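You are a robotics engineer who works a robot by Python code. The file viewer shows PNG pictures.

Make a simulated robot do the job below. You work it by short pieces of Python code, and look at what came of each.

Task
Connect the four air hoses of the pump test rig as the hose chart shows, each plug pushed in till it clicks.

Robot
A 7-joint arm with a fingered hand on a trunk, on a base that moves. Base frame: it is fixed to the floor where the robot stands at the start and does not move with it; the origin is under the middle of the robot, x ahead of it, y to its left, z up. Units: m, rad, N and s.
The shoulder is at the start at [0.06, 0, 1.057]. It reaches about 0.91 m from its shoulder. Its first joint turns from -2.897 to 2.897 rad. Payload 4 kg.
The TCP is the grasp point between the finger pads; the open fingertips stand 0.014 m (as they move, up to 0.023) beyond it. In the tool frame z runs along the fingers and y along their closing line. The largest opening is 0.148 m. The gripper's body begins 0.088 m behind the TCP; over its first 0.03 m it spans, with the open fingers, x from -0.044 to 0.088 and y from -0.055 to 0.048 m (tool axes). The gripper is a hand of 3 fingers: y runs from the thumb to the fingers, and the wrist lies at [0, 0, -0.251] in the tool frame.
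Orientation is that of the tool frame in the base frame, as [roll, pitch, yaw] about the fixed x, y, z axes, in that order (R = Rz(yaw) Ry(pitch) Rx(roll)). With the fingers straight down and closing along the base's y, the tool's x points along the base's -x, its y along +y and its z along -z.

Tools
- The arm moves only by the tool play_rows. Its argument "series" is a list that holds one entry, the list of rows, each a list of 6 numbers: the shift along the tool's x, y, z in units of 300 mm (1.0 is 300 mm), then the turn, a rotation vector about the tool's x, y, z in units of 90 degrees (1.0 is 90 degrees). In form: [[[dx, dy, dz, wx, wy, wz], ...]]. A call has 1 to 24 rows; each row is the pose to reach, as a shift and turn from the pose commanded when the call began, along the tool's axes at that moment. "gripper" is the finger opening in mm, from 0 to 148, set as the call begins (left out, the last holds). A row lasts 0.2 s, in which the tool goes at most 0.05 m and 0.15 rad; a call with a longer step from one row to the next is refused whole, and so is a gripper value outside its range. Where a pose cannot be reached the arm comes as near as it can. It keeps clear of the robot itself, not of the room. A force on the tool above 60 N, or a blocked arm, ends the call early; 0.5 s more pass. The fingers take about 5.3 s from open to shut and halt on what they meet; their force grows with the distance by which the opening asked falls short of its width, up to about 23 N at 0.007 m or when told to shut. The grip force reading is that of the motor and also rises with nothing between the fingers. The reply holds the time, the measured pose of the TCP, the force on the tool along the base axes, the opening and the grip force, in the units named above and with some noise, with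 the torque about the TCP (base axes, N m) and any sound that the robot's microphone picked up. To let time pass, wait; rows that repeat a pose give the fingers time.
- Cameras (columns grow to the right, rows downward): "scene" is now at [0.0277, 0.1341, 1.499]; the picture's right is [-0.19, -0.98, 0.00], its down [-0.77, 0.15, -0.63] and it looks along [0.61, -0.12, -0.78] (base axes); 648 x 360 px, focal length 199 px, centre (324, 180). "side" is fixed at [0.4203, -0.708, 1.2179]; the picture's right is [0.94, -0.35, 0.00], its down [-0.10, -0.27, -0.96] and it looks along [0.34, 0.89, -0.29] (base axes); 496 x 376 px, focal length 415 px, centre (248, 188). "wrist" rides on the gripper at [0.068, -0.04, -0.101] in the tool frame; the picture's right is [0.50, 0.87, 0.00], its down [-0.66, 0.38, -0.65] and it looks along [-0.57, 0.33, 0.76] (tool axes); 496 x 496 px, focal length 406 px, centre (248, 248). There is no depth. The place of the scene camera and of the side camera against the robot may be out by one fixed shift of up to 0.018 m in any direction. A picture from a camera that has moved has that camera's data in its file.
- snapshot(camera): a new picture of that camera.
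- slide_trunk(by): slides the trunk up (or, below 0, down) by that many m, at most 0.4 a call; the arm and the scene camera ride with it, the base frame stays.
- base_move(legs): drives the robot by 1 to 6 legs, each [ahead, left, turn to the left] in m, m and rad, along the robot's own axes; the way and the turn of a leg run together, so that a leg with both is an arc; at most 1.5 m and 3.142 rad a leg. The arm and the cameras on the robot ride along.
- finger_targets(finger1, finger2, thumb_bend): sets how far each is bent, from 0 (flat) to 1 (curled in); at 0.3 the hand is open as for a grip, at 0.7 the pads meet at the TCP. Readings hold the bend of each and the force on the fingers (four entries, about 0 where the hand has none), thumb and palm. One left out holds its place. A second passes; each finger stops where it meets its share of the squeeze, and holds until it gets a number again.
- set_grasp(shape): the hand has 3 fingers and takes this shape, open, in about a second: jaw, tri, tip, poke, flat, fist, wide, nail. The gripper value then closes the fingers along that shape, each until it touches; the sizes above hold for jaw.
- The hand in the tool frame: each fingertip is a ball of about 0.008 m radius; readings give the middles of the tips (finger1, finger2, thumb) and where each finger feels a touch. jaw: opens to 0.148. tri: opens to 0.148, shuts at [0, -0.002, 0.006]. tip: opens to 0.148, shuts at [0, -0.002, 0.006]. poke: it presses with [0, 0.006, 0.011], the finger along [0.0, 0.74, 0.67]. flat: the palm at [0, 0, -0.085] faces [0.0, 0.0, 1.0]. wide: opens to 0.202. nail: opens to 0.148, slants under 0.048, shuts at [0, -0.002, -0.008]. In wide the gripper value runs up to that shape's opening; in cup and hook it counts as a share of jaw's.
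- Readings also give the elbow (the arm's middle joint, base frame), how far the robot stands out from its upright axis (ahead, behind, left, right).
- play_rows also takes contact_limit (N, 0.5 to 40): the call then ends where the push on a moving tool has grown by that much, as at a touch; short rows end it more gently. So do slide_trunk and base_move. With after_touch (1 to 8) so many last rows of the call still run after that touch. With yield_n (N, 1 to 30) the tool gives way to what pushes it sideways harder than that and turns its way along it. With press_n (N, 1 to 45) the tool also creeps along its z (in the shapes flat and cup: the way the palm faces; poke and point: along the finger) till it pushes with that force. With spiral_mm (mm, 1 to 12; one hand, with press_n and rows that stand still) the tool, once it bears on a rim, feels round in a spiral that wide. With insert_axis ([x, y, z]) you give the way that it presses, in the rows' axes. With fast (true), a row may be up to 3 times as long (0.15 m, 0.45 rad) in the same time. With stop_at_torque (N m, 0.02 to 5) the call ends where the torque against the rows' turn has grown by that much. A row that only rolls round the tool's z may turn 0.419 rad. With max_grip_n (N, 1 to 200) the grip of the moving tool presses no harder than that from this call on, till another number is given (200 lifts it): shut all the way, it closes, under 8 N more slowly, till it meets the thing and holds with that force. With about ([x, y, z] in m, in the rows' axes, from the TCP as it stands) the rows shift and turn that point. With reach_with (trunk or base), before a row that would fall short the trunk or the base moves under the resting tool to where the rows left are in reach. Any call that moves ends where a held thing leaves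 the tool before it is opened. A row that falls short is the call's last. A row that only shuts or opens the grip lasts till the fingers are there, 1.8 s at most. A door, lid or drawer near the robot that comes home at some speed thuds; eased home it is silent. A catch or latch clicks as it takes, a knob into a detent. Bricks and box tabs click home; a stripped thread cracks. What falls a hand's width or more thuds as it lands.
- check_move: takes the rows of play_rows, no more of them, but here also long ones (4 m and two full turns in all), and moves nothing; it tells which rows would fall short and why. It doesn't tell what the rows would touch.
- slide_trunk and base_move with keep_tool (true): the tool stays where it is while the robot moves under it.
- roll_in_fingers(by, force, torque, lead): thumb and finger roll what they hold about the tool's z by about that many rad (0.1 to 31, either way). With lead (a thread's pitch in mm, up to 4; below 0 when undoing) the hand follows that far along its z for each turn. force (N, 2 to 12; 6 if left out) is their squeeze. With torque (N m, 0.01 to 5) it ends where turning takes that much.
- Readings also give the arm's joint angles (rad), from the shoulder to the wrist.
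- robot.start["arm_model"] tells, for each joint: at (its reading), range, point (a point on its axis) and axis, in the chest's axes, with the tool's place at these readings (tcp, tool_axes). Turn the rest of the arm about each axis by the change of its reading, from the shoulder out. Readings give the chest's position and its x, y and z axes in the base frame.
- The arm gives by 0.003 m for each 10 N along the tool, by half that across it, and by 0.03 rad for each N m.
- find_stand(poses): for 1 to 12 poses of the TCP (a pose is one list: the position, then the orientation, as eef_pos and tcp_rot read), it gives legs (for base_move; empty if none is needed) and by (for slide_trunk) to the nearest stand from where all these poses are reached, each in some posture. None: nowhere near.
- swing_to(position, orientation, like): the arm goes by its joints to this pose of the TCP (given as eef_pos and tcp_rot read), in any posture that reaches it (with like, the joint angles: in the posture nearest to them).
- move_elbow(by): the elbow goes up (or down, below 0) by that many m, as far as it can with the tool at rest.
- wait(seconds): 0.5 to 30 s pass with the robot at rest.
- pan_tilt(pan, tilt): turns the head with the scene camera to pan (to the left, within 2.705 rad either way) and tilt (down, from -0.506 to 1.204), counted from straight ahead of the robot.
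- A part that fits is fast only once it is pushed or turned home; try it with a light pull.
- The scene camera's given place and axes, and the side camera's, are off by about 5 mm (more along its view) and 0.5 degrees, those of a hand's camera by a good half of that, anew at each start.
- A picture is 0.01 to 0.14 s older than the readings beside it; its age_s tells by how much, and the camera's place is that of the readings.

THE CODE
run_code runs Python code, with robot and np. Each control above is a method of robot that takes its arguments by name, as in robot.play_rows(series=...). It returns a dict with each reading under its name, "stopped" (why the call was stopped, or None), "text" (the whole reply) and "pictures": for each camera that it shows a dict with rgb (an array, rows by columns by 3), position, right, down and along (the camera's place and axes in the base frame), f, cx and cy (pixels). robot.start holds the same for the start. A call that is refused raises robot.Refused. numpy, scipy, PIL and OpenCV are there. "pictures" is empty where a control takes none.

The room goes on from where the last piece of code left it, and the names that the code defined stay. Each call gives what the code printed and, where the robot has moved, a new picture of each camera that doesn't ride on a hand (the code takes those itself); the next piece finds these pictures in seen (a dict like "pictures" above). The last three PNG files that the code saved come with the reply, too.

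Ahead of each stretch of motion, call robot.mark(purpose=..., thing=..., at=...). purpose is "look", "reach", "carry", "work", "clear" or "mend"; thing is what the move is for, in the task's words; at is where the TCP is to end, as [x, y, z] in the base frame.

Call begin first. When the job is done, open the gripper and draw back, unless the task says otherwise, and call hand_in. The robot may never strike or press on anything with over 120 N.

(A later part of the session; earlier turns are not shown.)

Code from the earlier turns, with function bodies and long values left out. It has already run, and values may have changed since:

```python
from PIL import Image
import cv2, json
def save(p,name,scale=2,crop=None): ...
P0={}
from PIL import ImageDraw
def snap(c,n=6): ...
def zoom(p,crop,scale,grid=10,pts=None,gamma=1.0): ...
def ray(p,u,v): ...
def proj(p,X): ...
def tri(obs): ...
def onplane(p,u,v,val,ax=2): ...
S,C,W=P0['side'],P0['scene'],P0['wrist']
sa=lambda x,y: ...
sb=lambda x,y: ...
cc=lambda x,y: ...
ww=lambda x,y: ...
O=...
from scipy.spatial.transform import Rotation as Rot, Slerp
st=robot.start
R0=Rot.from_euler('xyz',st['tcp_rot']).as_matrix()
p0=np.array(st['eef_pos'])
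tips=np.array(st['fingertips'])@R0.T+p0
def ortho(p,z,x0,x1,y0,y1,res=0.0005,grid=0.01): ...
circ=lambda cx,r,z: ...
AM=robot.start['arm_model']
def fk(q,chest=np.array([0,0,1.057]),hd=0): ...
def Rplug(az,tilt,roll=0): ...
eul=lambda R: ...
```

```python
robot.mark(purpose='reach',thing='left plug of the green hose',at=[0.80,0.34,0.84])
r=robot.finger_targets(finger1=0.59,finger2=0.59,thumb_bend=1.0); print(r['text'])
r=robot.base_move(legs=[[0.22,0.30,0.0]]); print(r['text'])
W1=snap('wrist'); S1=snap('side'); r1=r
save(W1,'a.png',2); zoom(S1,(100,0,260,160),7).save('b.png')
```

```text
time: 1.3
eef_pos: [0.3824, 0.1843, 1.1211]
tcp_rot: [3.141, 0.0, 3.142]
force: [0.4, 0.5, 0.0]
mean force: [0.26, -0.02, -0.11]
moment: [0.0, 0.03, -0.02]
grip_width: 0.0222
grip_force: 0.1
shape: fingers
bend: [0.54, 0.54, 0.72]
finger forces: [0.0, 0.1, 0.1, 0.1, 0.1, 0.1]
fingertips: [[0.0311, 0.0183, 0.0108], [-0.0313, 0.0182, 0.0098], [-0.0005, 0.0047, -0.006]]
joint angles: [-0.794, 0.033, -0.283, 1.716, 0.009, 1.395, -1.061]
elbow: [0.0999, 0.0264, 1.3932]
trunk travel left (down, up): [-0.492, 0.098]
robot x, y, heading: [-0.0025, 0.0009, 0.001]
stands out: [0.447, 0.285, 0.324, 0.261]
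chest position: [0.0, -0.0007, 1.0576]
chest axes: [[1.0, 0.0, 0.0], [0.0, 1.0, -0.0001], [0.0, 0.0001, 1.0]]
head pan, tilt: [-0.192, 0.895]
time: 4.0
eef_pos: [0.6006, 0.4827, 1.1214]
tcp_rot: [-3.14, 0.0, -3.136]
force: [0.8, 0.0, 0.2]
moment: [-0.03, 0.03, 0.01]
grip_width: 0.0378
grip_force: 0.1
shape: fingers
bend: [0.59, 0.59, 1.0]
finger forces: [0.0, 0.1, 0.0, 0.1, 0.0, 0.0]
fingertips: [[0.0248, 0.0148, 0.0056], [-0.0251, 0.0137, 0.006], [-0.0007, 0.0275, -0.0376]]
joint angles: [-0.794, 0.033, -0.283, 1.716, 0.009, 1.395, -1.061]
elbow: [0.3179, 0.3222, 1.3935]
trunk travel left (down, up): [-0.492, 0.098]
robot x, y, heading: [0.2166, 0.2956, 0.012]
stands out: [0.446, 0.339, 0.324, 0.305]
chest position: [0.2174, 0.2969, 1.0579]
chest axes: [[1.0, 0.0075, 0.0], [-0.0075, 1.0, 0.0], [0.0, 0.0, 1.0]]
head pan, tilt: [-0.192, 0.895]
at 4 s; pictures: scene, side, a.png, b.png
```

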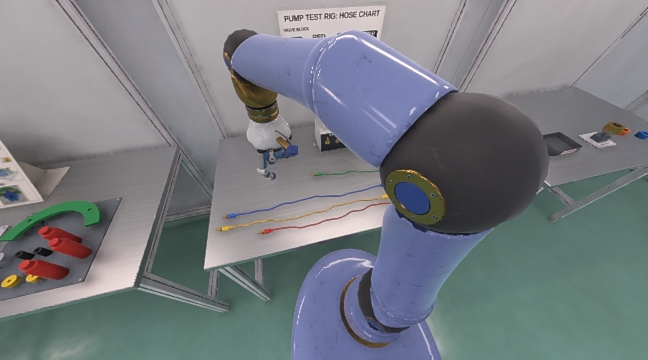

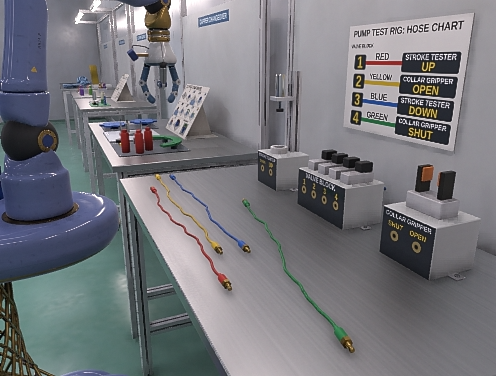

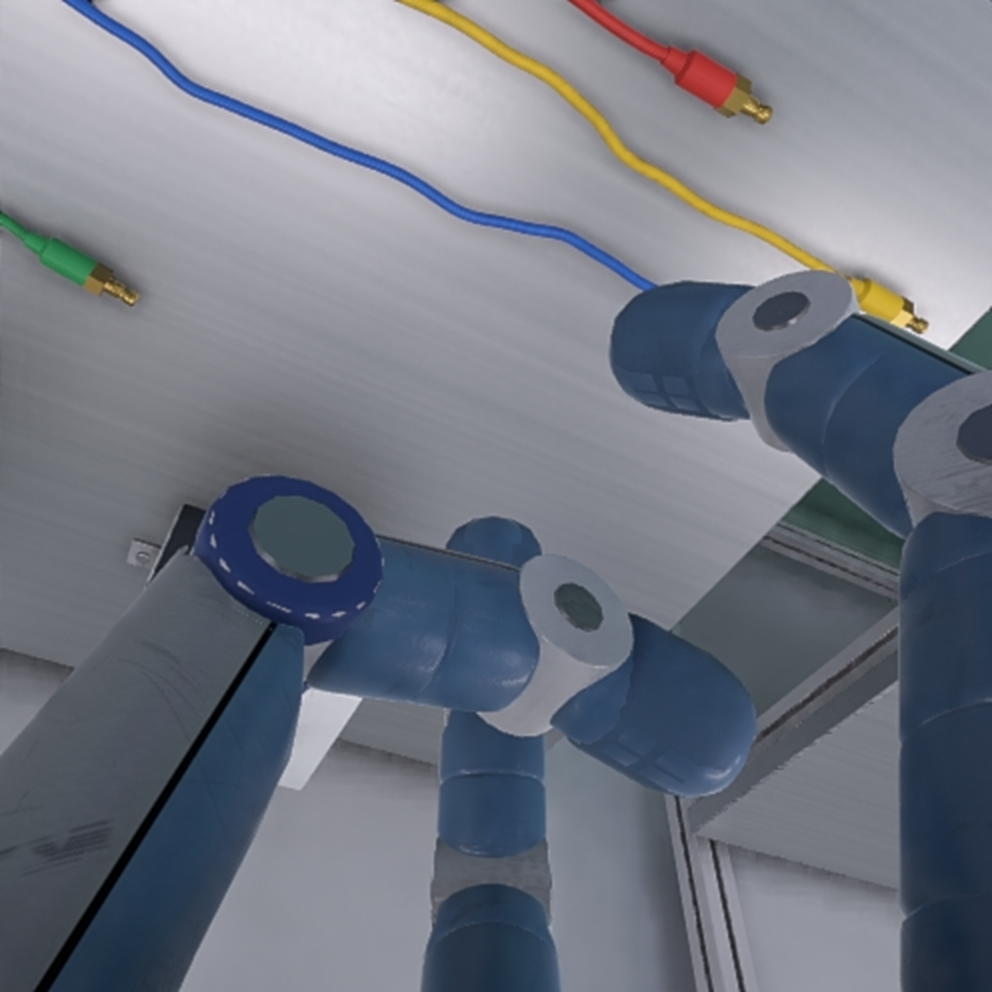

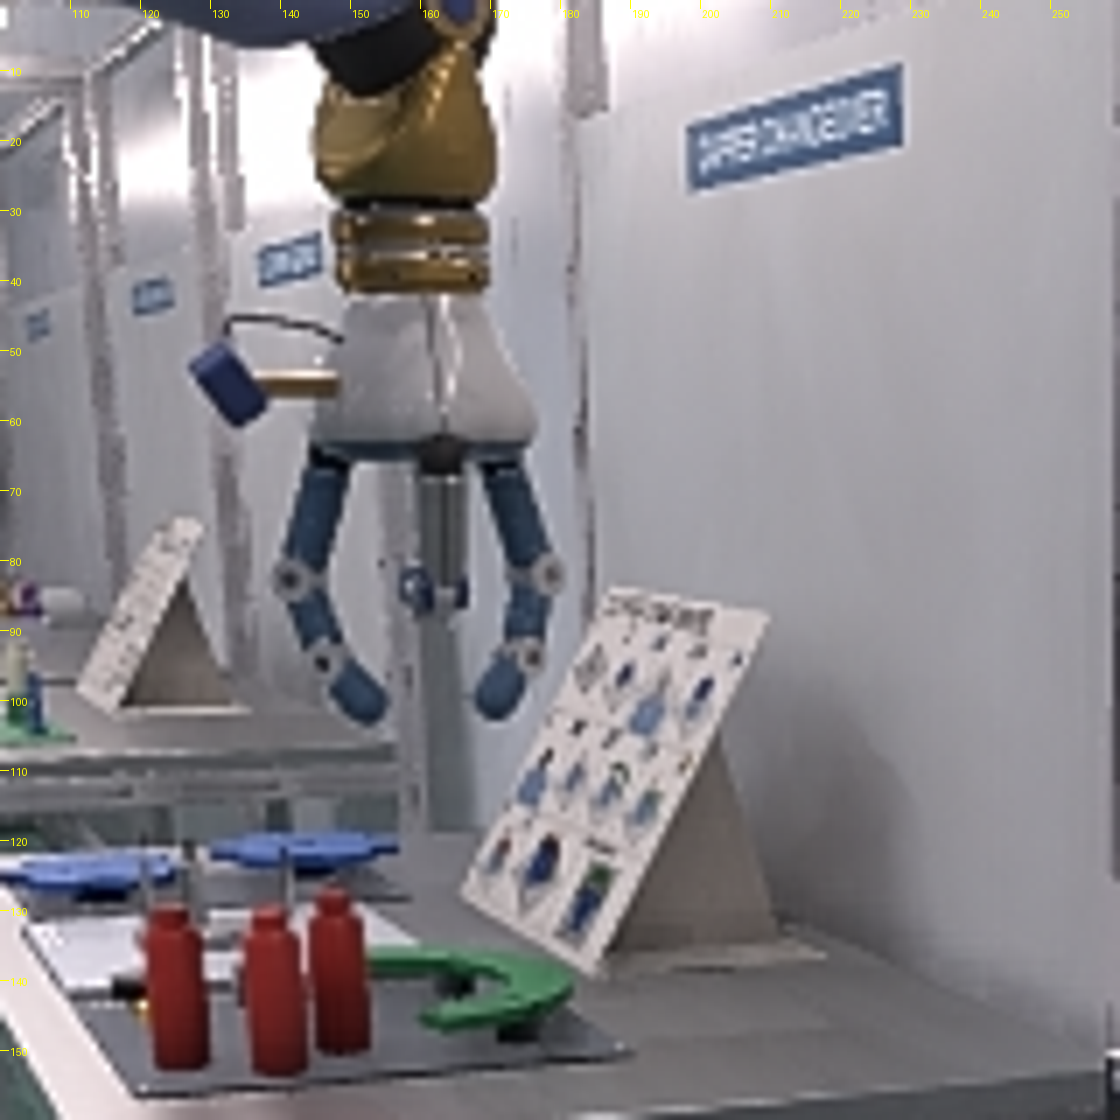

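```python
from scipy.interpolate import CubicSpline, PchipInterpolator
G=np.array([0,0.0092,0.006]); TILT=np.radians(25)
last=r
def pose(r=None):
    r=r or last
    return np.array(r['eef_pos']),Rot.from_euler('xyz',r['tcp_rot']).as_matrix()
def pinch(r=None):
    p,R=pose(r); return p+R@G
def brief(r):
    p,R=pose(r)
    print('t',r['time'],'stop',r['stopped'],'| pinch',pinch(r),'az %.3f'%np.arctan2(-R[0,0],R[1,0]),'F',r.get('mean force',r['force']),'bend',r['bend'],'ff',r['finger forces'])
    known=('time','eef_pos','tcp_rot','force','mean force','moment','grip_','shape','bend','finger forces','elbow','trunk','robot x','stands','chest','head')
    for l in r['text'].split('\n'):
        if not l.startswith(known): print('   ',l)
def rows_for(PR):
    p,R=pose()
    return [[*map(float,R.T@(q-p)/0.3),*map(float,Rot.from_matrix(R.T@Q).as_rotvec()/(np.pi/2))] for q,Q in PR]
def cur_ang():
    p,R=pose(); az=np.arctan2(-R[0,0],R[1,0]); e=np.array([np.cos(az),np.sin(az),0])
    return az,np.arctan2(R[:,2]@e,-R[2,2])
def bez(ctrl,s):
    c=[np.array(x,float) for x in ctrl]
    while len(c)>1: c=[a*(1-s)+b*s for a,b in zip(c[:-1],c[1:])]
    return c[0]
def path(ctrl,az,tilt=None,v=0.04,w=0.13,turn=(0,1),nmin=3):
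    """pinch point along a Bezier curve through control points; heading and lean blend on the way"""
    tilt=TILT if tilt is None else tilt
    a0,t0=cur_ang(); p0,R0=pose(); ctrl=[pinch()]+list(ctrl)
    dR=Rot.from_matrix(R0@Rplug(a0,t0).T).as_rotvec()
    ss=np.linspace(0,1,201)
    def at(s):
        k=np.clip((s-turn[0])/(turn[1]-turn[0]),0,1)
        if turn!=(0,1): k=0.5*k+0.5*k*k*(3-2*k)
        Q=Rot.from_rotvec(dR*(1-s)).as_matrix()@Rplug(a0+(az-a0)*k,t0+(tilt-t0)*k)
        return bez(ctrl,s)-Q@G,Q
    A=[at(s) for s in ss]
    c=np.r_[0,np.cumsum([max(np.linalg.norm(b[0]-a[0])/v,Rot.from_matrix(a[1].T@b[1]).magnitude()/w,1e-9) for a,b in zip(A[:-1],A[1:])])]
    n=max(nmin,int(np.ceil(c[-1]))+3)
    sp=np.minimum(1,np.minimum((np.arange(n)+.7)/2.5,(n-np.arange(n)-.4)/3.5)); u=np.cumsum(sp)/sp.sum()
    return [at(s) for s in np.interp(u*c[-1],c,ss)]
def play(PR,check=True,**kw):
    global last
    rows=rows_for(PR)
    assert len(rows)<=24,len(rows)
    if check:
        t=robot.check_move(series=[rows])['text']; print('check:',t)
    last=robot.play_rows(series=[rows],**kw); brief(last); return last
a=onplane(W1,45/2,250/2,0.827); b=onplane(W1,137/2,299/2,0.827); print(a,b,np.arctan2(*(b-a)[1::-1]))
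e=(b-a)/np.linalg.norm(b-a); g=b-0.036*e; az=np.arctan2(e[1],e[0])
PR=path([g+[-0.02,0,0.2],g+[0,0,0.06]],az); print(len(PR))
print(robot.check_move(series=[rows_for(PR)]))
```

```text
[0.7979 0.3344 0.827 ] [0.8017 0.3818 0.827 ] 1.4902254823380818
12
{'stopped': None, 'text': 'every row is in reach\nfingertips at the last pose, as now bent (base frame): [[0.773, 0.353, 0.889], [0.823, 0.349, 0.889], [0.797, 0.345, 0.935]]', 'every row is in reach': '', 'fingertips at the last pose, as now bent (base frame)': [[0.773, 0.353, 0.889], [0.823, 0.349, 0.889], [0.797, 0.345, 0.935]], 'pictures': {}}
at 4 s; pictures: scene, side
```

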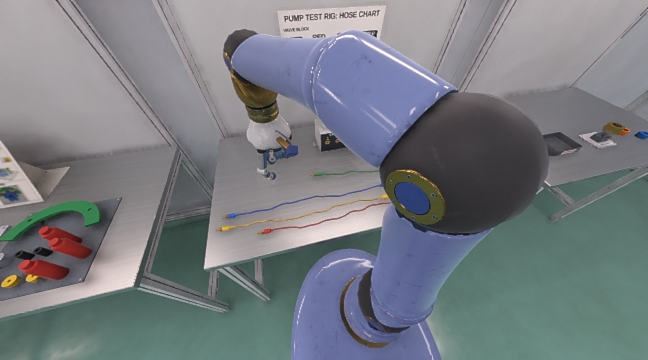

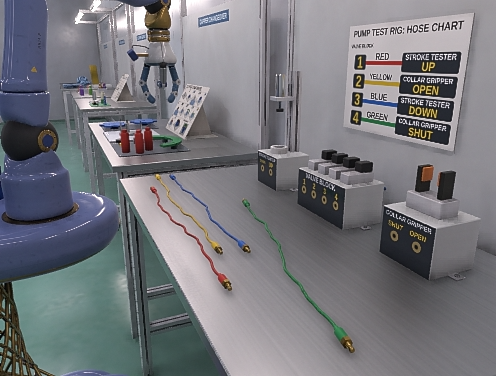

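```python
robot.mark(purpose='reach',thing='left plug of the green hose',at=[float(x) for x in g-Rplug(az,TILT)@G])
play(PR,check=False)
V={}
def view(name,cams=('wrist','side')):
    V[name]={c:snap(c,5) for c in cams}; V[name]['r']=last; return V[name]
V['0']=dict(wrist=W,side=S,scene=C,r=robot.start); V['1']=dict(wrist=W1,side=S1,r=r1)
v=view('2'); save(v['wrist'],'a.png',2.5)
for k in V:
    p,R=pose(V[k]['r']); w=V[k]['wrist']; print(R.T@(w['position']-p),R.T@w['right'],R.T@w['down'],R.T@w['along'])
print(g)
```

```text
t 6.9 stop None | pinch [0.799  0.3469 0.8873] az 1.491 F [0.0, -0.1, 0.4] bend [0.59, 0.59, 1.0] ff [0.1, 0.0, 0.0, 0.0, 0.0, 0.1]
    fingertips: [[0.0248, 0.0148, 0.0056], [-0.0251, 0.0137, 0.006], [-0.0007, 0.0275, -0.0376]]
    joint angles: [-0.079, 0.717, -0.309, 1.56, 0.745, 1.068, -2.075]
    joints allow a turn about the tool's z of: [5.236, -2.094]
[ 0.0679 -0.0401 -0.1002] [0.4987 0.8667 0.0021] [-0.6552  0.3786 -0.6538] [-0.5674  0.3246  0.7567]
[ 0.0697 -0.0388 -0.1003] [ 0.5009  0.8655 -0.0026] [-0.6557  0.3776 -0.6538] [-0.5648  0.3292  0.7567]
[ 0.0691 -0.0399 -0.1012] [0.5012 0.8653 0.0024] [-0.6543  0.3809 -0.6533] [-0.5663  0.3258  0.7571]
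[0.7988 0.3459 0.827 ]
at 7 s; pictures: scene, side, a.png
```

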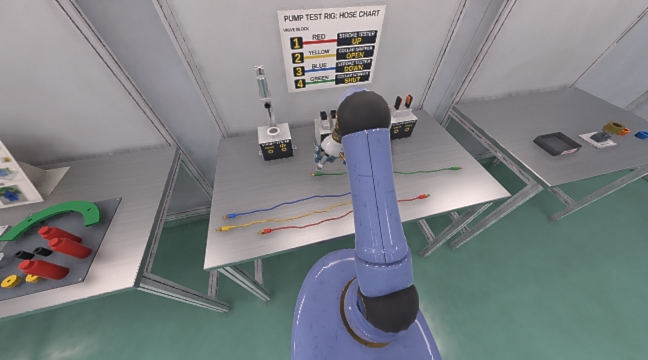

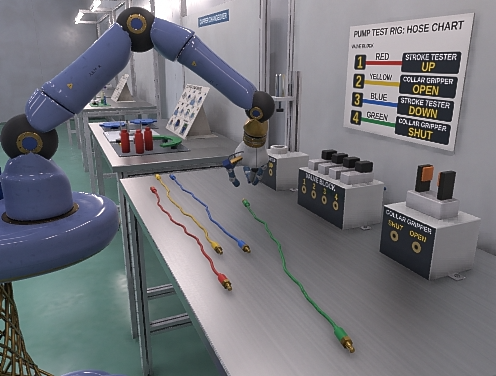

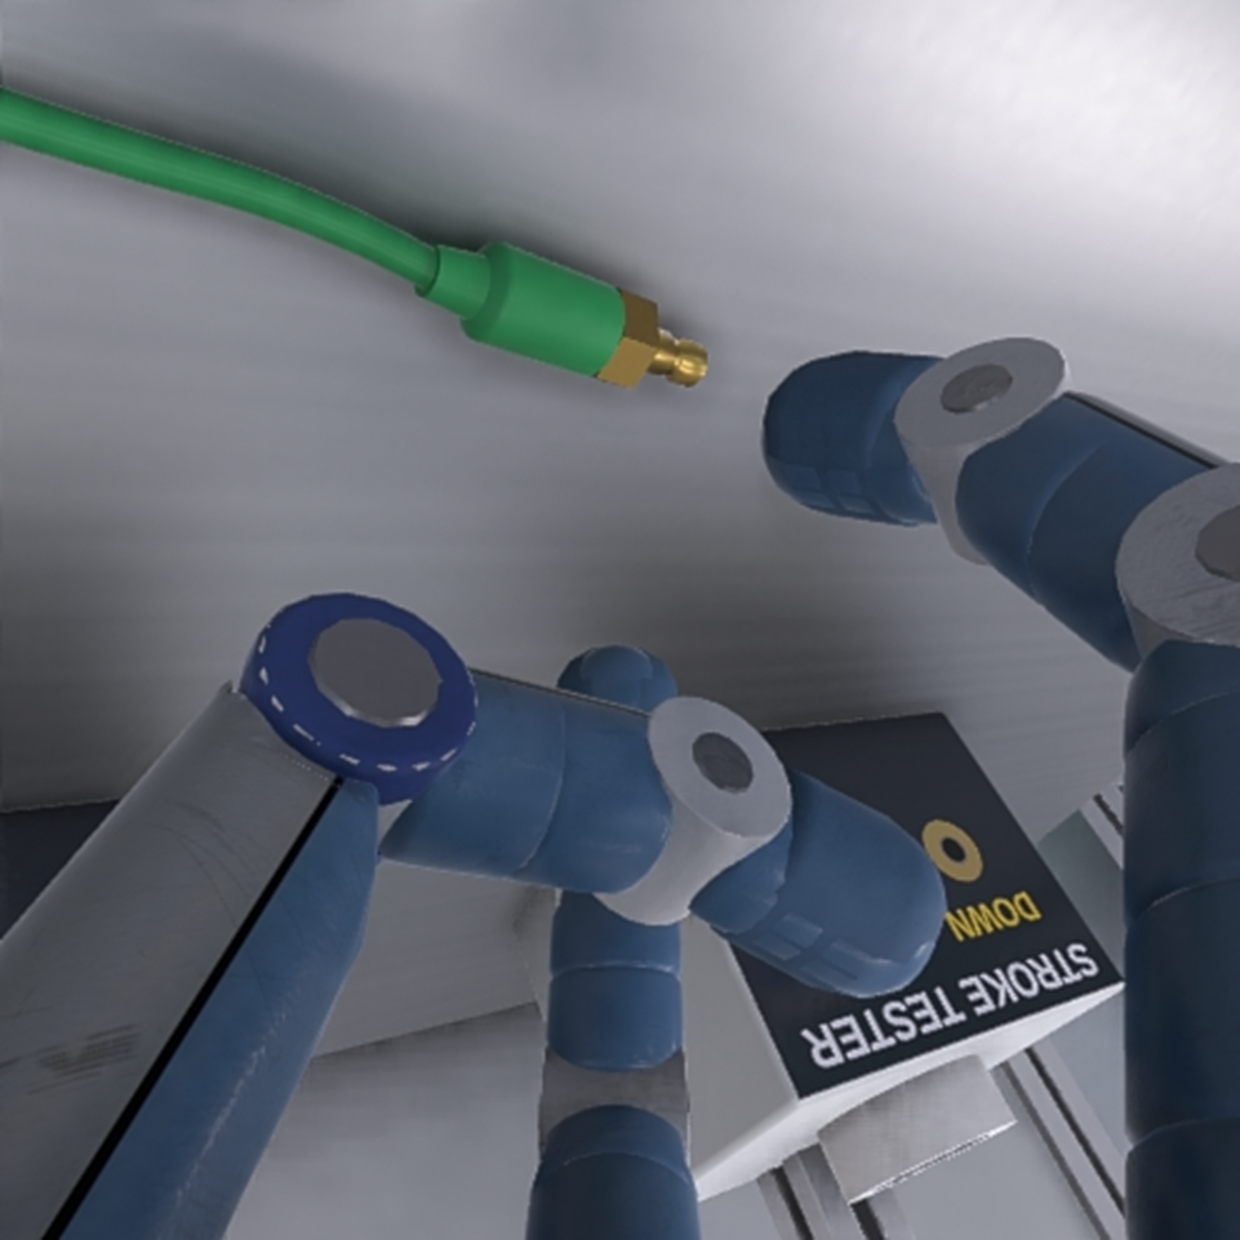

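```python
from scipy.optimize import least_squares
camR=lambda p:np.stack([p['right'],p['down'],p['along']],1)
print(Rot.from_matrix(camR(W1)@camR(W).T).as_rotvec(),W1['position']-W['position'])
V['2']['scene']=snap('scene',8)
print(Rot.from_matrix(camR(V['2']['scene'])@camR(C).T).as_rotvec(),V['2']['scene']['position']-C['position'])
for k in V:
    rr=V[k]['r']; ca=np.array(rr['chest axes']); p,R,_=fk(rr['joint angles'],np.array(rr['chest position']),np.arctan2(ca[0,1],ca[0,0])); w=V[k]['wrist']
    print(k,'fk-read',p-pose(rr)[0],Rot.from_matrix(R@pose(rr)[1].T).as_rotvec(),'cam in fk',R.T@(w['position']-p),R.T@w['right'])
def mkcam(pos,R,like): 
    p=dict(like); p.update(position=np.array(pos),right=R[:,0],down=R[:,1],along=R[:,2]); return p
CP=np.array([0.0685,-0.0396,-0.1007]); al=np.array([-0.866*.6537,0.5*.6537,0.7568]); al/=np.linalg.norm(al); rt=np.array([.5,.866025,0]); CR=np.stack([rt,np.cross(al,rt),al],1)
def sph(p,c,r,n=40):
    d=c-p['position'];L=np.linalg.norm(d);d=d/L;a=np.cross(d,[.3,.2,.9]);a/=np.linalg.norm(a);b=np.cross(d,a);t=np.linspace(0,2*np.pi,n)
    return proj(p,c+r/np.sqrt(1-(r/L)**2)*(np.outer(np.cos(t),a)+np.outer(np.sin(t),b)))
def overlay(p,polys,crop=None,scale=2.5,pts=None,gamma=1.0):
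    crop=crop or (0,0,p['rgb'].shape[1],p['rgb'].shape[0])
    im=zoom(p,crop,scale,20,pts=pts,gamma=gamma);d=ImageDraw.Draw(im)
    for q in polys:
        q=(np.array(q)-crop[:2])*scale; d.line([tuple(x) for x in q]+[tuple(q[0])],fill=(255,0,255))
    return im
PM=dict(rb=.008,sb=-.032,sh=-.008,sn=.016,rn=.004,sr=-.042,r1=.0055,r2=.004)
def plug_polys(p,o,e,M=None,roll=None):
    M=M or PM
    a=np.cross(e,[0,0,1.]);a/=np.linalg.norm(a);b=np.cross(e,a)
    def ring(s,r,n=32,ph=0):
        t=np.arange(n)*2*np.pi/n+ph; return o+s*e+r*(np.outer(np.cos(t),a)+np.outer(np.sin(t),b))
    hx=[ring(M['sh'],M['rb']*1.08),ring(0,M['rb']*1.08)] if roll is None else [ring(M['sh'],M['rb']*1.1547,6,roll),ring(0,M['rb']*1.1547,6,roll)]
    parts=[[ring(M['sb'],M['rb']-.001),ring(M['sb']+.0012,M['rb']),ring(M['sh'],M['rb'])],[ring(M['sr'],M['r2']),ring(M['sb'],M['r1'])],hx,[ring(0,M['rn']),ring(M['sn']-.002,M['rn']),ring(M['sn'],M['rn']-.0012)]]
    out=[]
    for q in parts:
        uv=proj(p,np.vstack(q)); out.append(uv[cv2.convexHull(uv.astype(np.float32),returnPoints=False)[:,0]])
    return out
w=V['2']['wrist']; tc=mkcam(CP,CR,w)
overlay(w,[sph(tc,np.array(t),.008) for t in last['fingertips']]+plug_polys(w,g+0.02*e,e),(140,70,400,420),4).save('a.png')
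overlay(W,[sph(tc,np.array(robot.start['fingertips'][1]),.008)]+plug_polys(W,g+0.02*e,e),(170,300,300,420),6).save('b.png')
```

```text
[0.0019 0.0023 0.0077] [0.2166 0.2996 0.0005]
[ 0.     -0.      0.0075] [ 0.2163  0.2956 -0.0001]
0 fk-read [ 0.0004 -0.0009  0.0004] [-0.0013  0.0006 -0.0005] cam in fk [ 0.0683 -0.0394 -0.0998] [0.4992 0.8664 0.0013]
1 fk-read [-0.0018  0.0012  0.0004] [0.0009 0.0006 0.0018] cam in fk [ 0.0681 -0.0398 -0.1   ] [ 0.4993  0.8664 -0.0015]
2 fk-read [0.0002 0.0014 0.0009] [-0.0023 -0.0012  0.    ] cam in fk [ 0.0691 -0.0417 -0.1009] [ 0.5007  0.8656 -0.0001]
at 7 s; pictures: a.png, b.png
```

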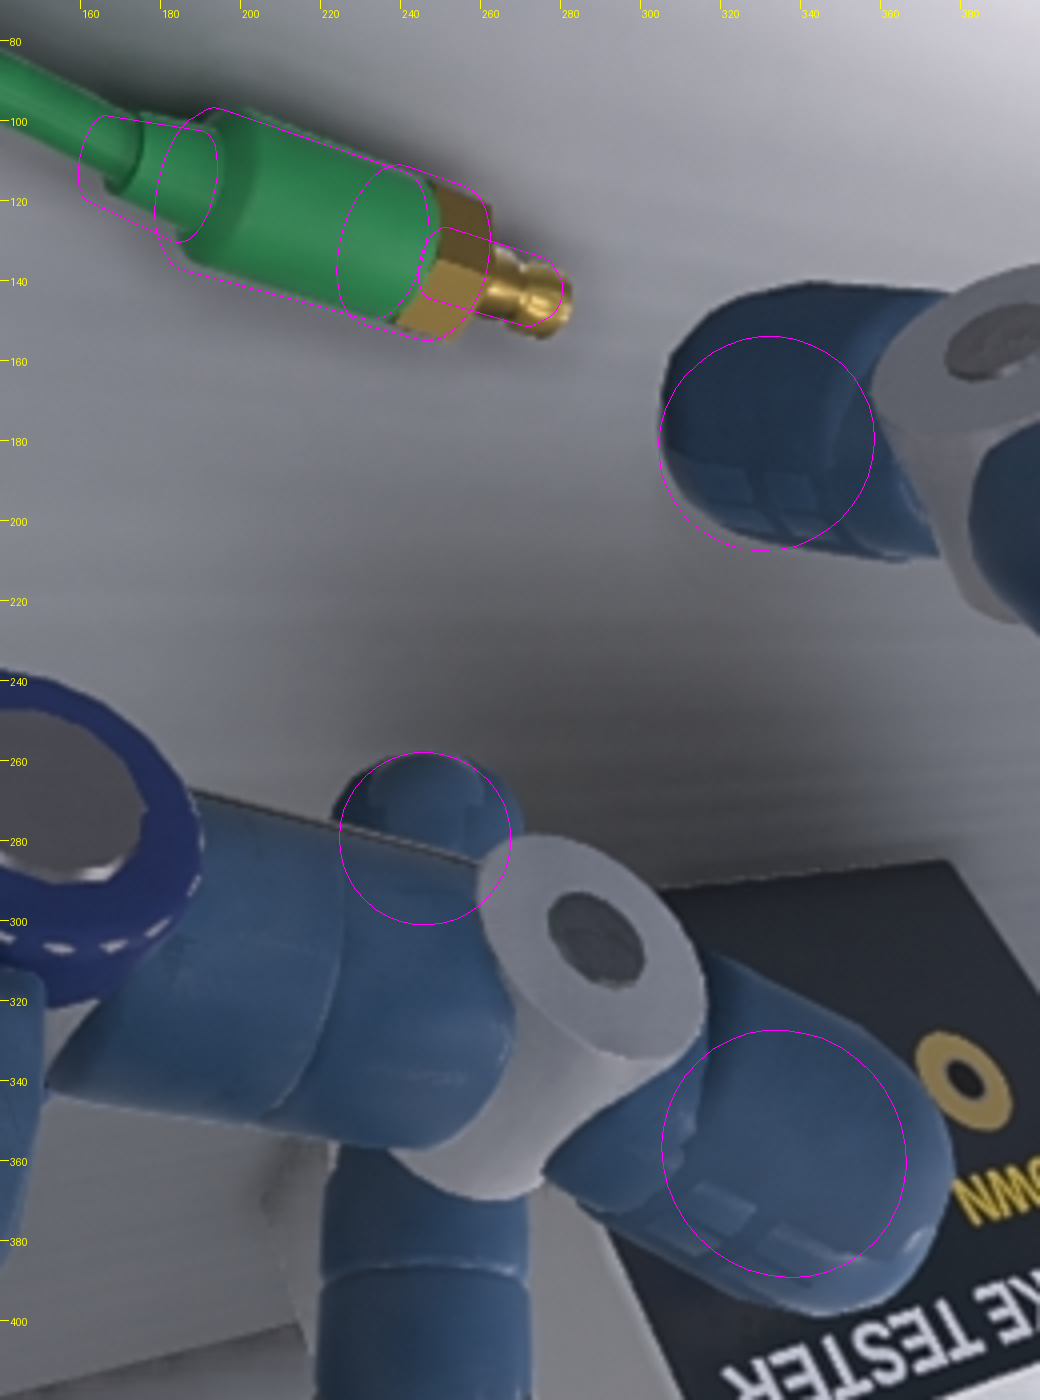

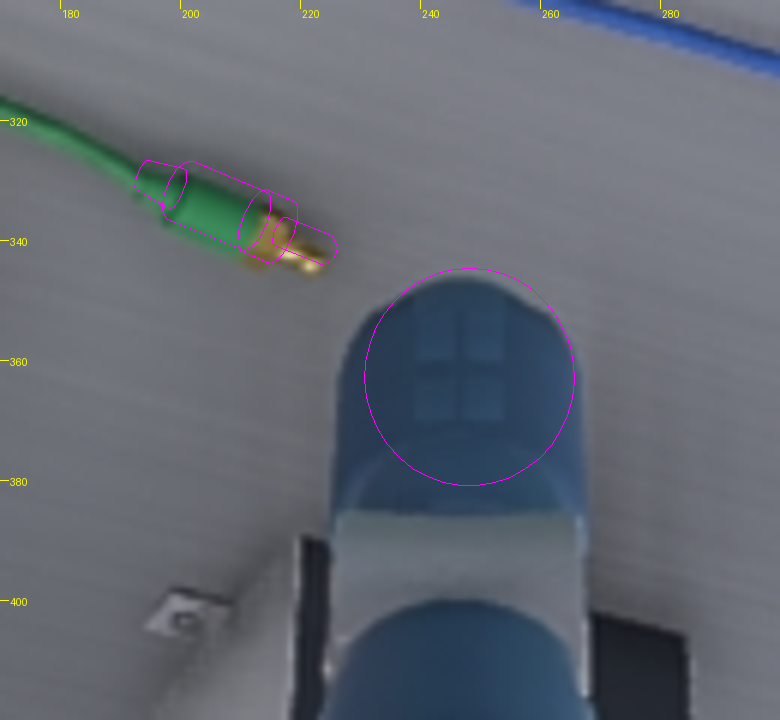

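```python
HUE=dict(green=(120,165),blue=(212,232),yellow=(42,58),red=(-12,10))
def masks(p,col):
    a=np.asarray(p['rgb'],np.float32)/255; h,s,v=cv2.split(cv2.cvtColor(a,cv2.COLOR_RGB2HSV))
    h=np.where(h>300,h-360,h)
    c=(h>HUE[col][0])&(h<HUE[col][1])&(s>(0.56 if col=='blue' else 0.36))
    br=(h>18)&(h<62)&(s>0.28)
    fing=(h>195)&(h<250)&(s>0.25)&~c
    return c,br,fing
def edgepts(p,col,near,margin=9,avoid=None):
    c,br,fing=masks(p,col); m=(c|br).astype(np.uint8); m=cv2.morphologyEx(m,cv2.MORPH_CLOSE,np.ones((3,3),np.uint8))
    from scipy.ndimage import binary_fill_holes
    roi=np.zeros_like(m)
    for q in near: cv2.fillConvexPoly(roi,np.round(q-.5).astype(np.int32),1)
    roi=cv2.dilate(roi,np.ones((2*margin+1,)*2,np.uint8))
    m=binary_fill_holes(m&cv2.dilate(roi,np.ones((9,9),np.uint8))).astype(np.uint8)
    big=cv2.resize(cv2.GaussianBlur(m.astype(np.float32),(0,0),.7),None,fx=4,fy=4,interpolation=cv2.INTER_LINEAR)
    cs,_=cv2.findContours((big>.5).astype(np.uint8),cv2.RETR_EXTERNAL,cv2.CHAIN_APPROX_NONE)
    pts=(np.vstack([x[:,0] for x in cs if len(x)>60])[::4]+.5)/4
    f=cv2.dilate(cv2.morphologyEx(fing.astype(np.uint8),cv2.MORPH_OPEN,np.ones((5,5),np.uint8)),np.ones((7,7),np.uint8))
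    if avoid is not None: f=f|avoid
    i=pts.astype(int); return pts[(roi[i[:,1],i[:,0]]>0)&(f[i[:,1],i[:,0]]==0)]
def sdist(q,pts):
    a=q;b=np.roll(q,-1,0);d=b-a;L=(d**2).sum(1)+1e-12
    w=pts[:,None]-a[None];t=np.clip((w*d).sum(2)/L,0,1);D=np.linalg.norm(w-t[...,None]*d,axis=2).min(1)
    cr=d[None,:,0]*w[...,1]-d[None,:,1]*w[...,0]; ins=(cr>=0).all(1)|(cr<=0).all(1)
    return np.where(ins,-D,D)
def udist(polys,pts): return np.min([sdist(q,pts) for q in polys],0)
evec=lambda az,el=0:np.array([np.cos(az)*np.cos(el),np.sin(az)*np.cos(el),np.sin(el)])
def nohose(p,pts,o,e,s=-0.036):
    a,b=proj(p,o+s*e),proj(p,o); return pts[(pts-a)@(b-a)>0]
o=g+0.021*e; pts=nohose(w,edgepts(w,'green',plug_polys(w,o,e)),o,e)
def mk(x): return np.array([x[0],x[1],0.827]),evec(x[2],x[3]),dict(PM,rb=x[4],sb=x[5],sn=x[6],rn=x[7],r1=x[8],sr=x[5]-.01),x[9]
for ph in (0,0.5):
    s=least_squares(lambda x:udist(plug_polys(w,*mk(x)),pts),[o[0],o[1],az,0,.008,-.03,.016,.004,.0055,ph],loss='soft_l1',f_scale=.5,x_scale=[.001,.001,.02,.02,.001,.001,.001,.001,.001,.2])
    print(s.x,s.cost)
    overlay(w,plug_polys(w,*mk(s.x)),(150,80,300,170),8).save('a%d.png'%(ph*2))
```

```text
[ 0.8008  0.3665  1.3964 -0.0989  0.0075 -0.0325  0.0197  0.0036  0.0054  0.0304] 15.29122665200357
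[ 0.8008  0.3663  1.3619 -0.1706  0.0074 -0.0338  0.0217  0.0036  0.0054  0.0221] 14.589800599401487
at 7 s; pictures: a0.png, a1.png
```

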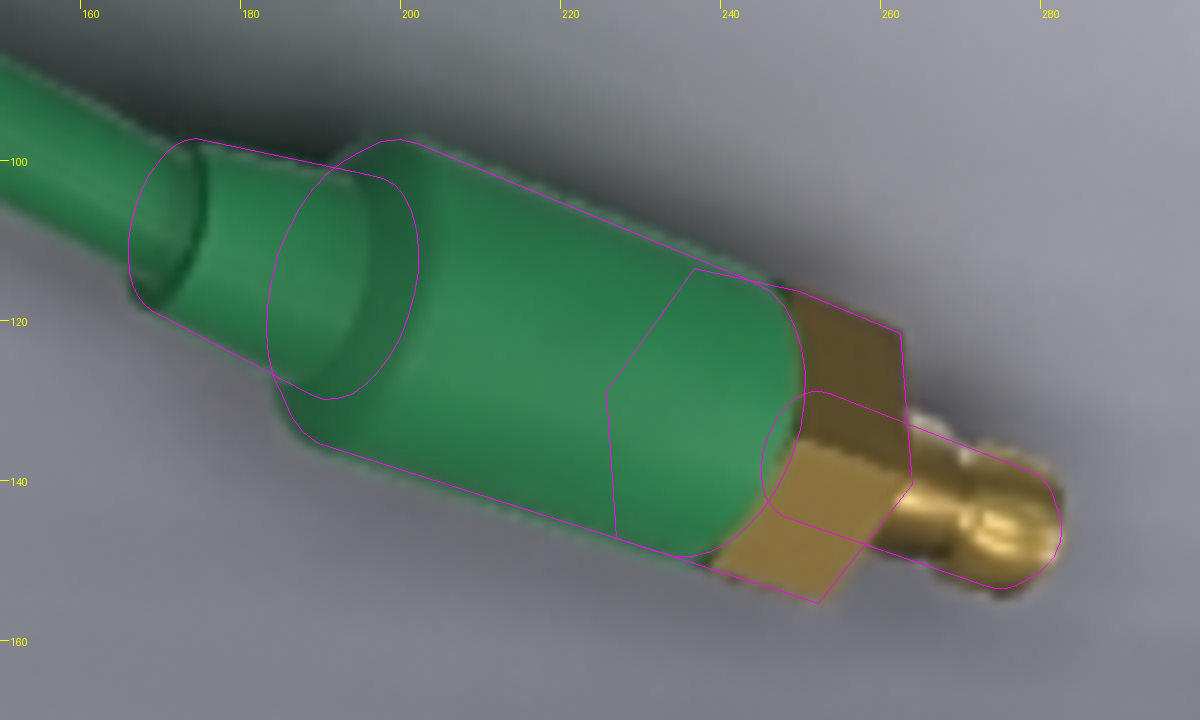

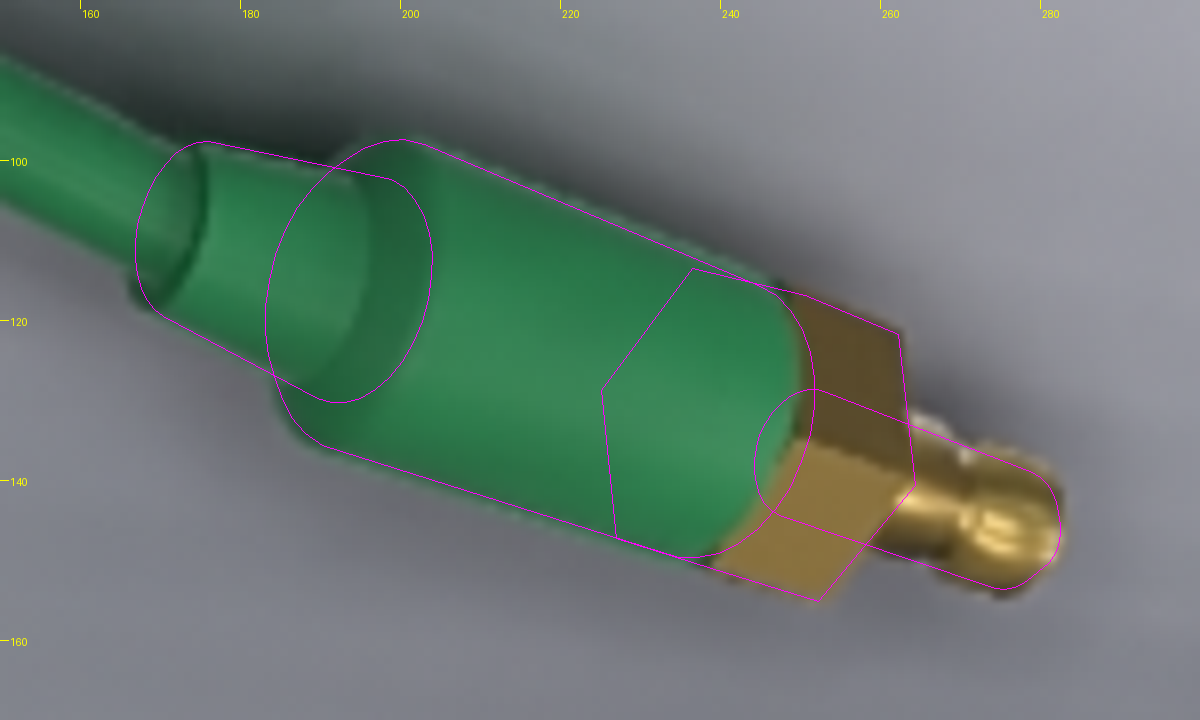

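```python
def mk(x): return np.array([x[0],x[1],0.827]),evec(x[2]),dict(PM,rb=x[3],sb=x[4],sn=x[5],rn=x[6],r1=x[7],sr=x[4]-.01),x[8]
s=least_squares(lambda x:udist(plug_polys(w,*mk(x)),pts)+.6,[o[0],o[1],az,.008,-.03,.016,.004,.0055,0],loss='soft_l1',f_scale=.5,x_scale=[.001,.001,.02,.001,.001,.001,.001,.001,.2])
print(s.x,s.cost)
o,e,_,_=mk(s.x); az=s.x[2]; g=o-0.019*e
robot.mark(purpose='reach',thing='left plug of the green hose',at=[float(x) for x in g-Rplug(az,TILT)@G])
play(path([g+[0,0,0.03],g+[0,0,0.008]],az,v=0.03),check=False)
v=view('3'); save(v['wrist'],'a.png',2)
def line(d,n,hold=0):
    p,R=pose(); return [(p+np.array(d)*min(1,(i+1)/n),R) for i in range(n+hold)]
play(line([0,0,-0.020],10),check=False,contact_limit=2.0)
v=view('4'); save(v['wrist'],'b.png',2); zoom(v['side'],(205,150,290,225),12).save('c.png')
```

```text
[ 0.8009  0.3672  1.4425  0.0078 -0.0316  0.0174  0.0038  0.0059  0.0354] 17.226875944104854
t 8.4 stop None | pinch [0.7971 0.3481 0.8327] az 1.446 F [-0.6, -0.2, 0.1] bend [0.59, 0.59, 0.99] ff [0.0, 0.0, 0.1, 0.0, 0.0, 0.0]
    fingertips: [[0.0248, 0.0148, 0.0056], [-0.0251, 0.0137, 0.006], [-0.0007, 0.0275, -0.0376]]
    joint angles: [-0.052, 0.787, -0.264, 1.618, 0.81, 0.937, -2.129]
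    joints allow a turn about the tool's z of: [5.411, -2.094]
t 9.8 stop stopped in row 5: the force on the tool changed by as much as was asked; the commanded pose now lies on the row's line, as far along as the tool got | pinch [0.7964 0.3491 0.8279] az 1.446 F [0.2, -0.2, 1.3] bend [0.59, 0.59, 0.99] ff [0.4, 0.5, 0.0, 0.2, 0.1, 0.0]
    fingertips: [[0.0248, 0.0148, 0.0056], [-0.0251, 0.0137, 0.006], [-0.0007, 0.0275, -0.0376]]
    touch: [[0.0267, 0.0101, 0.0158], [-0.0263, 0.0094, 0.0143], -]
    joint angles: [-0.049, 0.798, -0.257, 1.618, 0.813, 0.927, -2.136]
    joints allow a turn about the tool's z of: [5.411, -2.094]
    stopped in row 5: the force on the tool changed by as much as was asked; the commanded pose now lies on the row's line, as far along as the tool got
at 10 s; pictures: scene, side, a.png, b.png, c.png
```

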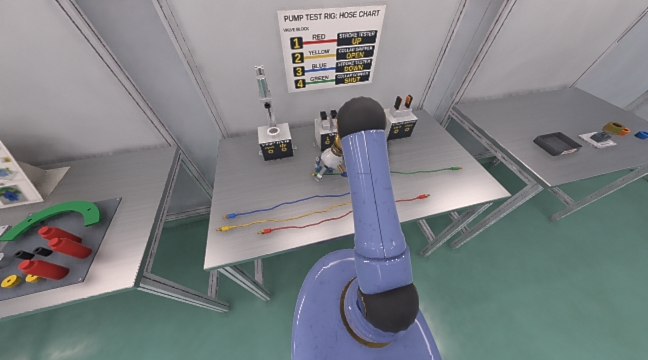

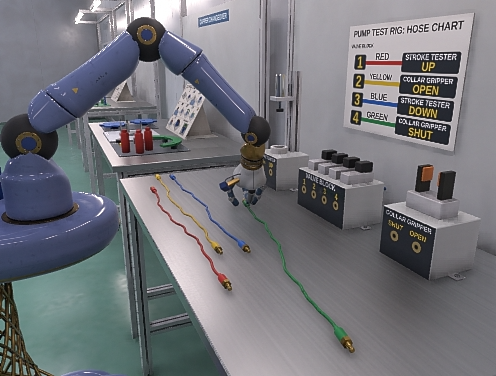

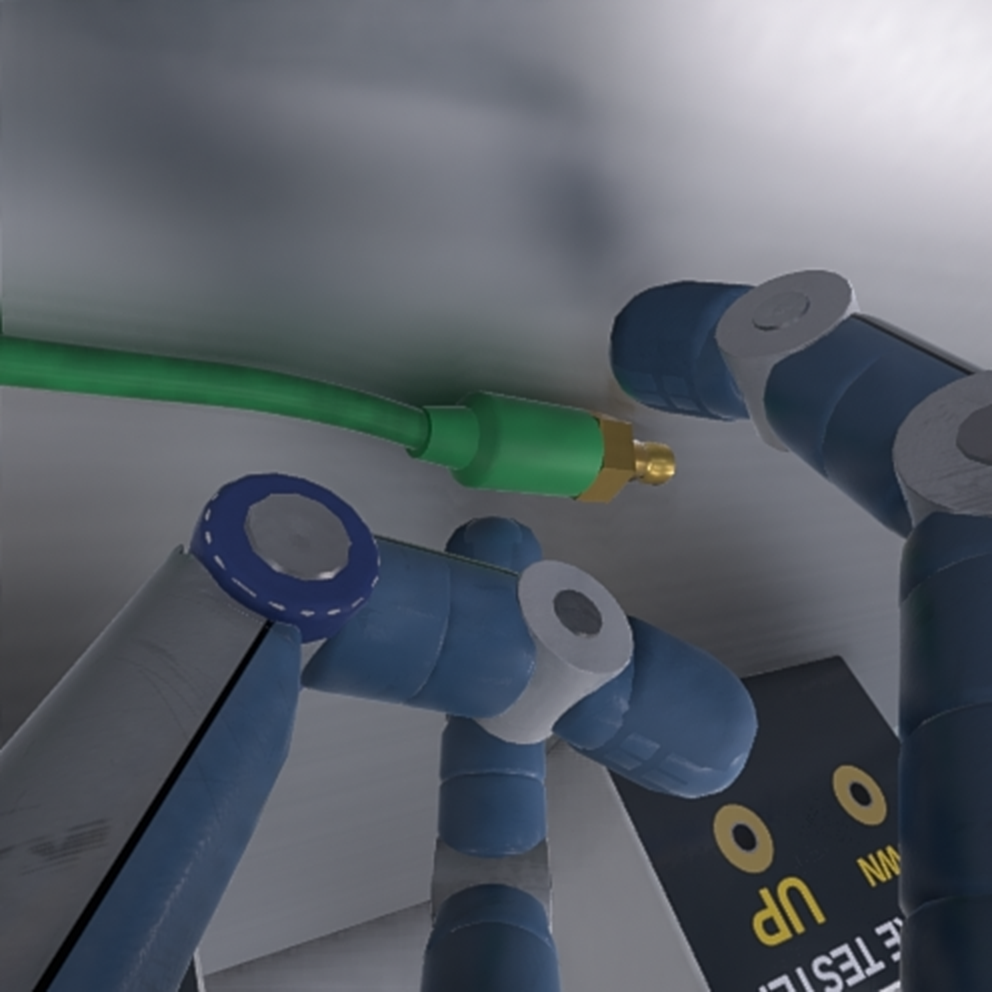

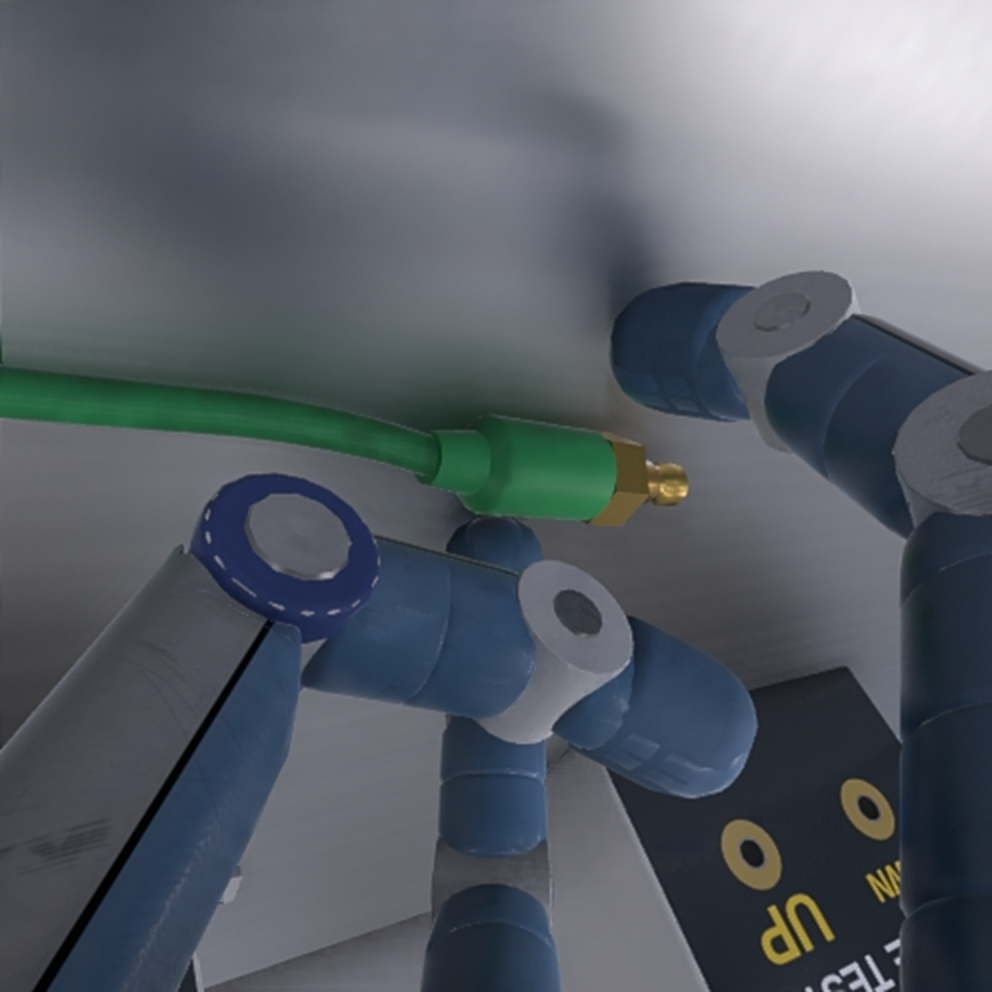

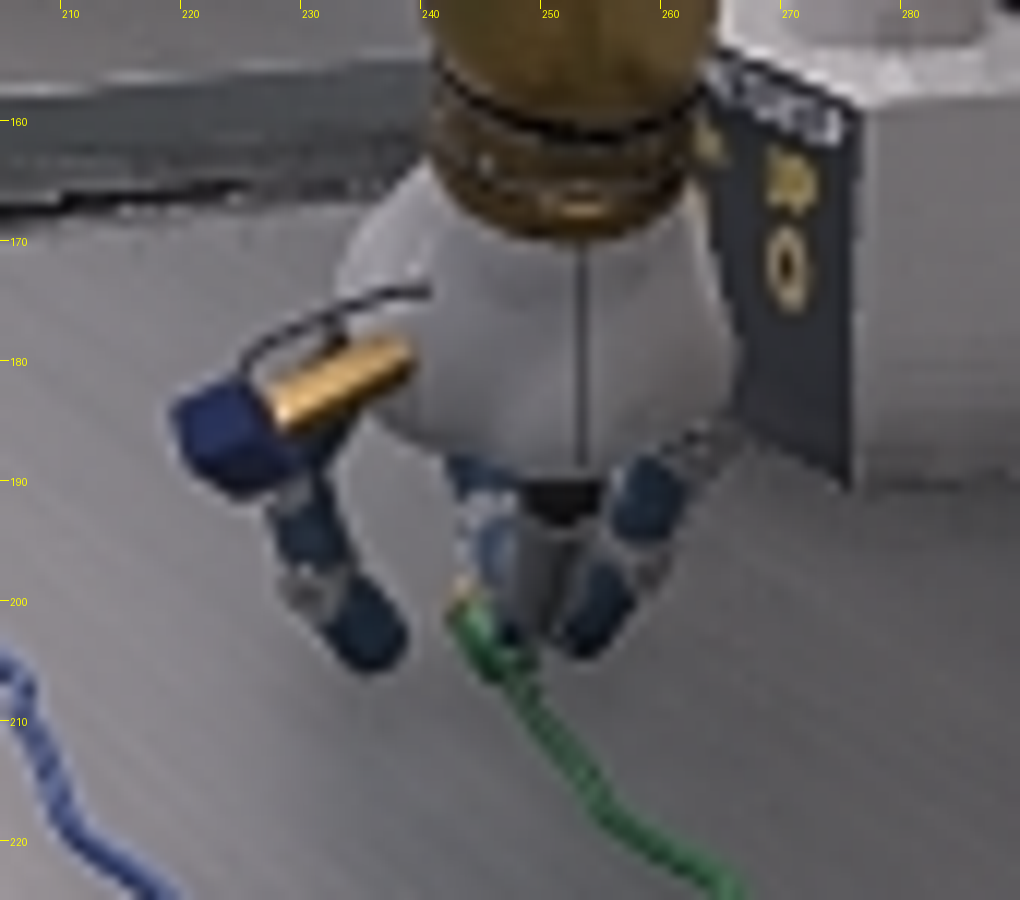

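```python
from scipy.ndimage import binary_fill_holes, label
def ring(p,uv,rad=30):
    a=np.asarray(p['rgb'],np.float32); u0,v0=int(max(0,uv[0]-rad)),int(max(0,uv[1]-rad))
    a=a[v0:int(uv[1]+rad),u0:int(uv[0]+rad)]; a=cv2.resize(a,None,fx=4,fy=4,interpolation=cv2.INTER_CUBIC)
    y=a[...,0]-a[...,2]; Y=a@[.3,.59,.11]
    gold=y>0.5*np.percentile(y,99); thr=(np.median(Y[gold])+np.percentile(Y,20))/2
    m=binary_fill_holes((Y>thr)&(y>3)); L,n=label(m); best=None
    for i in range(1,n+1):
        vv,uu=np.nonzero(L==i)
        if len(vv)<100: continue
        c=np.array([(uu.mean()+.5)/4+u0,(vv.mean()+.5)/4+v0]); d=np.linalg.norm(c-uv)
        if best is None or d<best[0]: best=(d,c,len(vv)/16)
    return best[1]
OBS=[]
def addport(k,cam,name,uv,rad=30,auto=True):
    c=ring(V[k][cam],np.array(uv),rad) if auto else np.array(uv); OBS.append((k,cam,name,c)); print(k,cam,name,c,np.round(c-uv,1))
for n,q in dict(p1=sa(323,357),p2=sa(382,387),p3=sa(445,419),p4=sa(513,453),down=sa(75,229),up=sa(124,254),shut=sa(866,636),open=sa(998,704)).items(): addport('0','side',n,q[1:],auto=False)
for n,q in dict(p1=(249,789),p2=(187.5,774),p3=(123,759),p4=(56,743)).items(): addport('0','wrist',n,np.array(q)/2,14)
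addport('2','wrist','down',(140+964/4,70+1081/4),auto=False)
addport('3','wrist','up',(372,419));addport('3','wrist','down',(430,398));addport('4','wrist','up',(376,427));addport('4','wrist','down',(434,405))
for n,q in dict(p4=cc(967,167),down=cc(473,238),up=cc(548,228)).items(): addport('0','scene',n,q[1:],auto=False)
zoom(V['2']['scene'],(250,110,470,210),7).save('a.png')
PM.update(rb=.008,sb=-.031,sn=.017,rn=.0038,r1=.0058,sr=-.041)
o=np.array([0.799,0.366,0.83]); PO=[]
for k in '01234':
    w=V[k]['wrist']; PO.append((k,nohose(w,edgepts(w,'green',plug_polys(w,o,e)),o,e)))
zoom(V['1']['wrist'],(320,10,480,180),6).save('b.png'); zoom(W,(390,270,496,380),9).save('c.png')
```

```text
0 side p1 [303.8333 189.5   ] [0. 0.]
0 side p2 [313.6667 194.5   ] [0. 0.]
0 side p3 [324.1667 199.8333] [0. 0.]
0 side p4 [335.5 205.5] [0. 0.]
0 side down [262.5    168.1667] [0. 0.]
0 side up [270.6667 172.3333] [0. 0.]
0 side shut [394.3333 236.    ] [0. 0.]
0 side open [416.3333 247.3333] [0. 0.]
0 wrist p1 [124.7788 394.7214] [0.3 0.2]
0 wrist p2 [ 93.9633 387.4086] [0.2 0.4]
0 wrist p3 [ 61.6594 379.6977] [0.2 0.2]
0 wrist p4 [ 27.8657 371.6482] [-0.1  0.1]
2 wrist down [381.   340.25] [0. 0.]
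3 wrist up [371.7475 419.3108] [-0.3  0.3]
3 wrist down [429.7996 397.6302] [-0.2 -0.4]
4 wrist up [375.6455 427.3319] [-0.4  0.3]
4 wrist down [433.8519 404.6263] [-0.1 -0.4]
0 scene p4 [291.1667 117.8333] [0. 0.]
0 scene down [208.8333 129.6667] [0. 0.]
0 scene up [221.3333 128.    ] [0. 0.]
at 10 s; pictures: a.png, b.png, c.png
```

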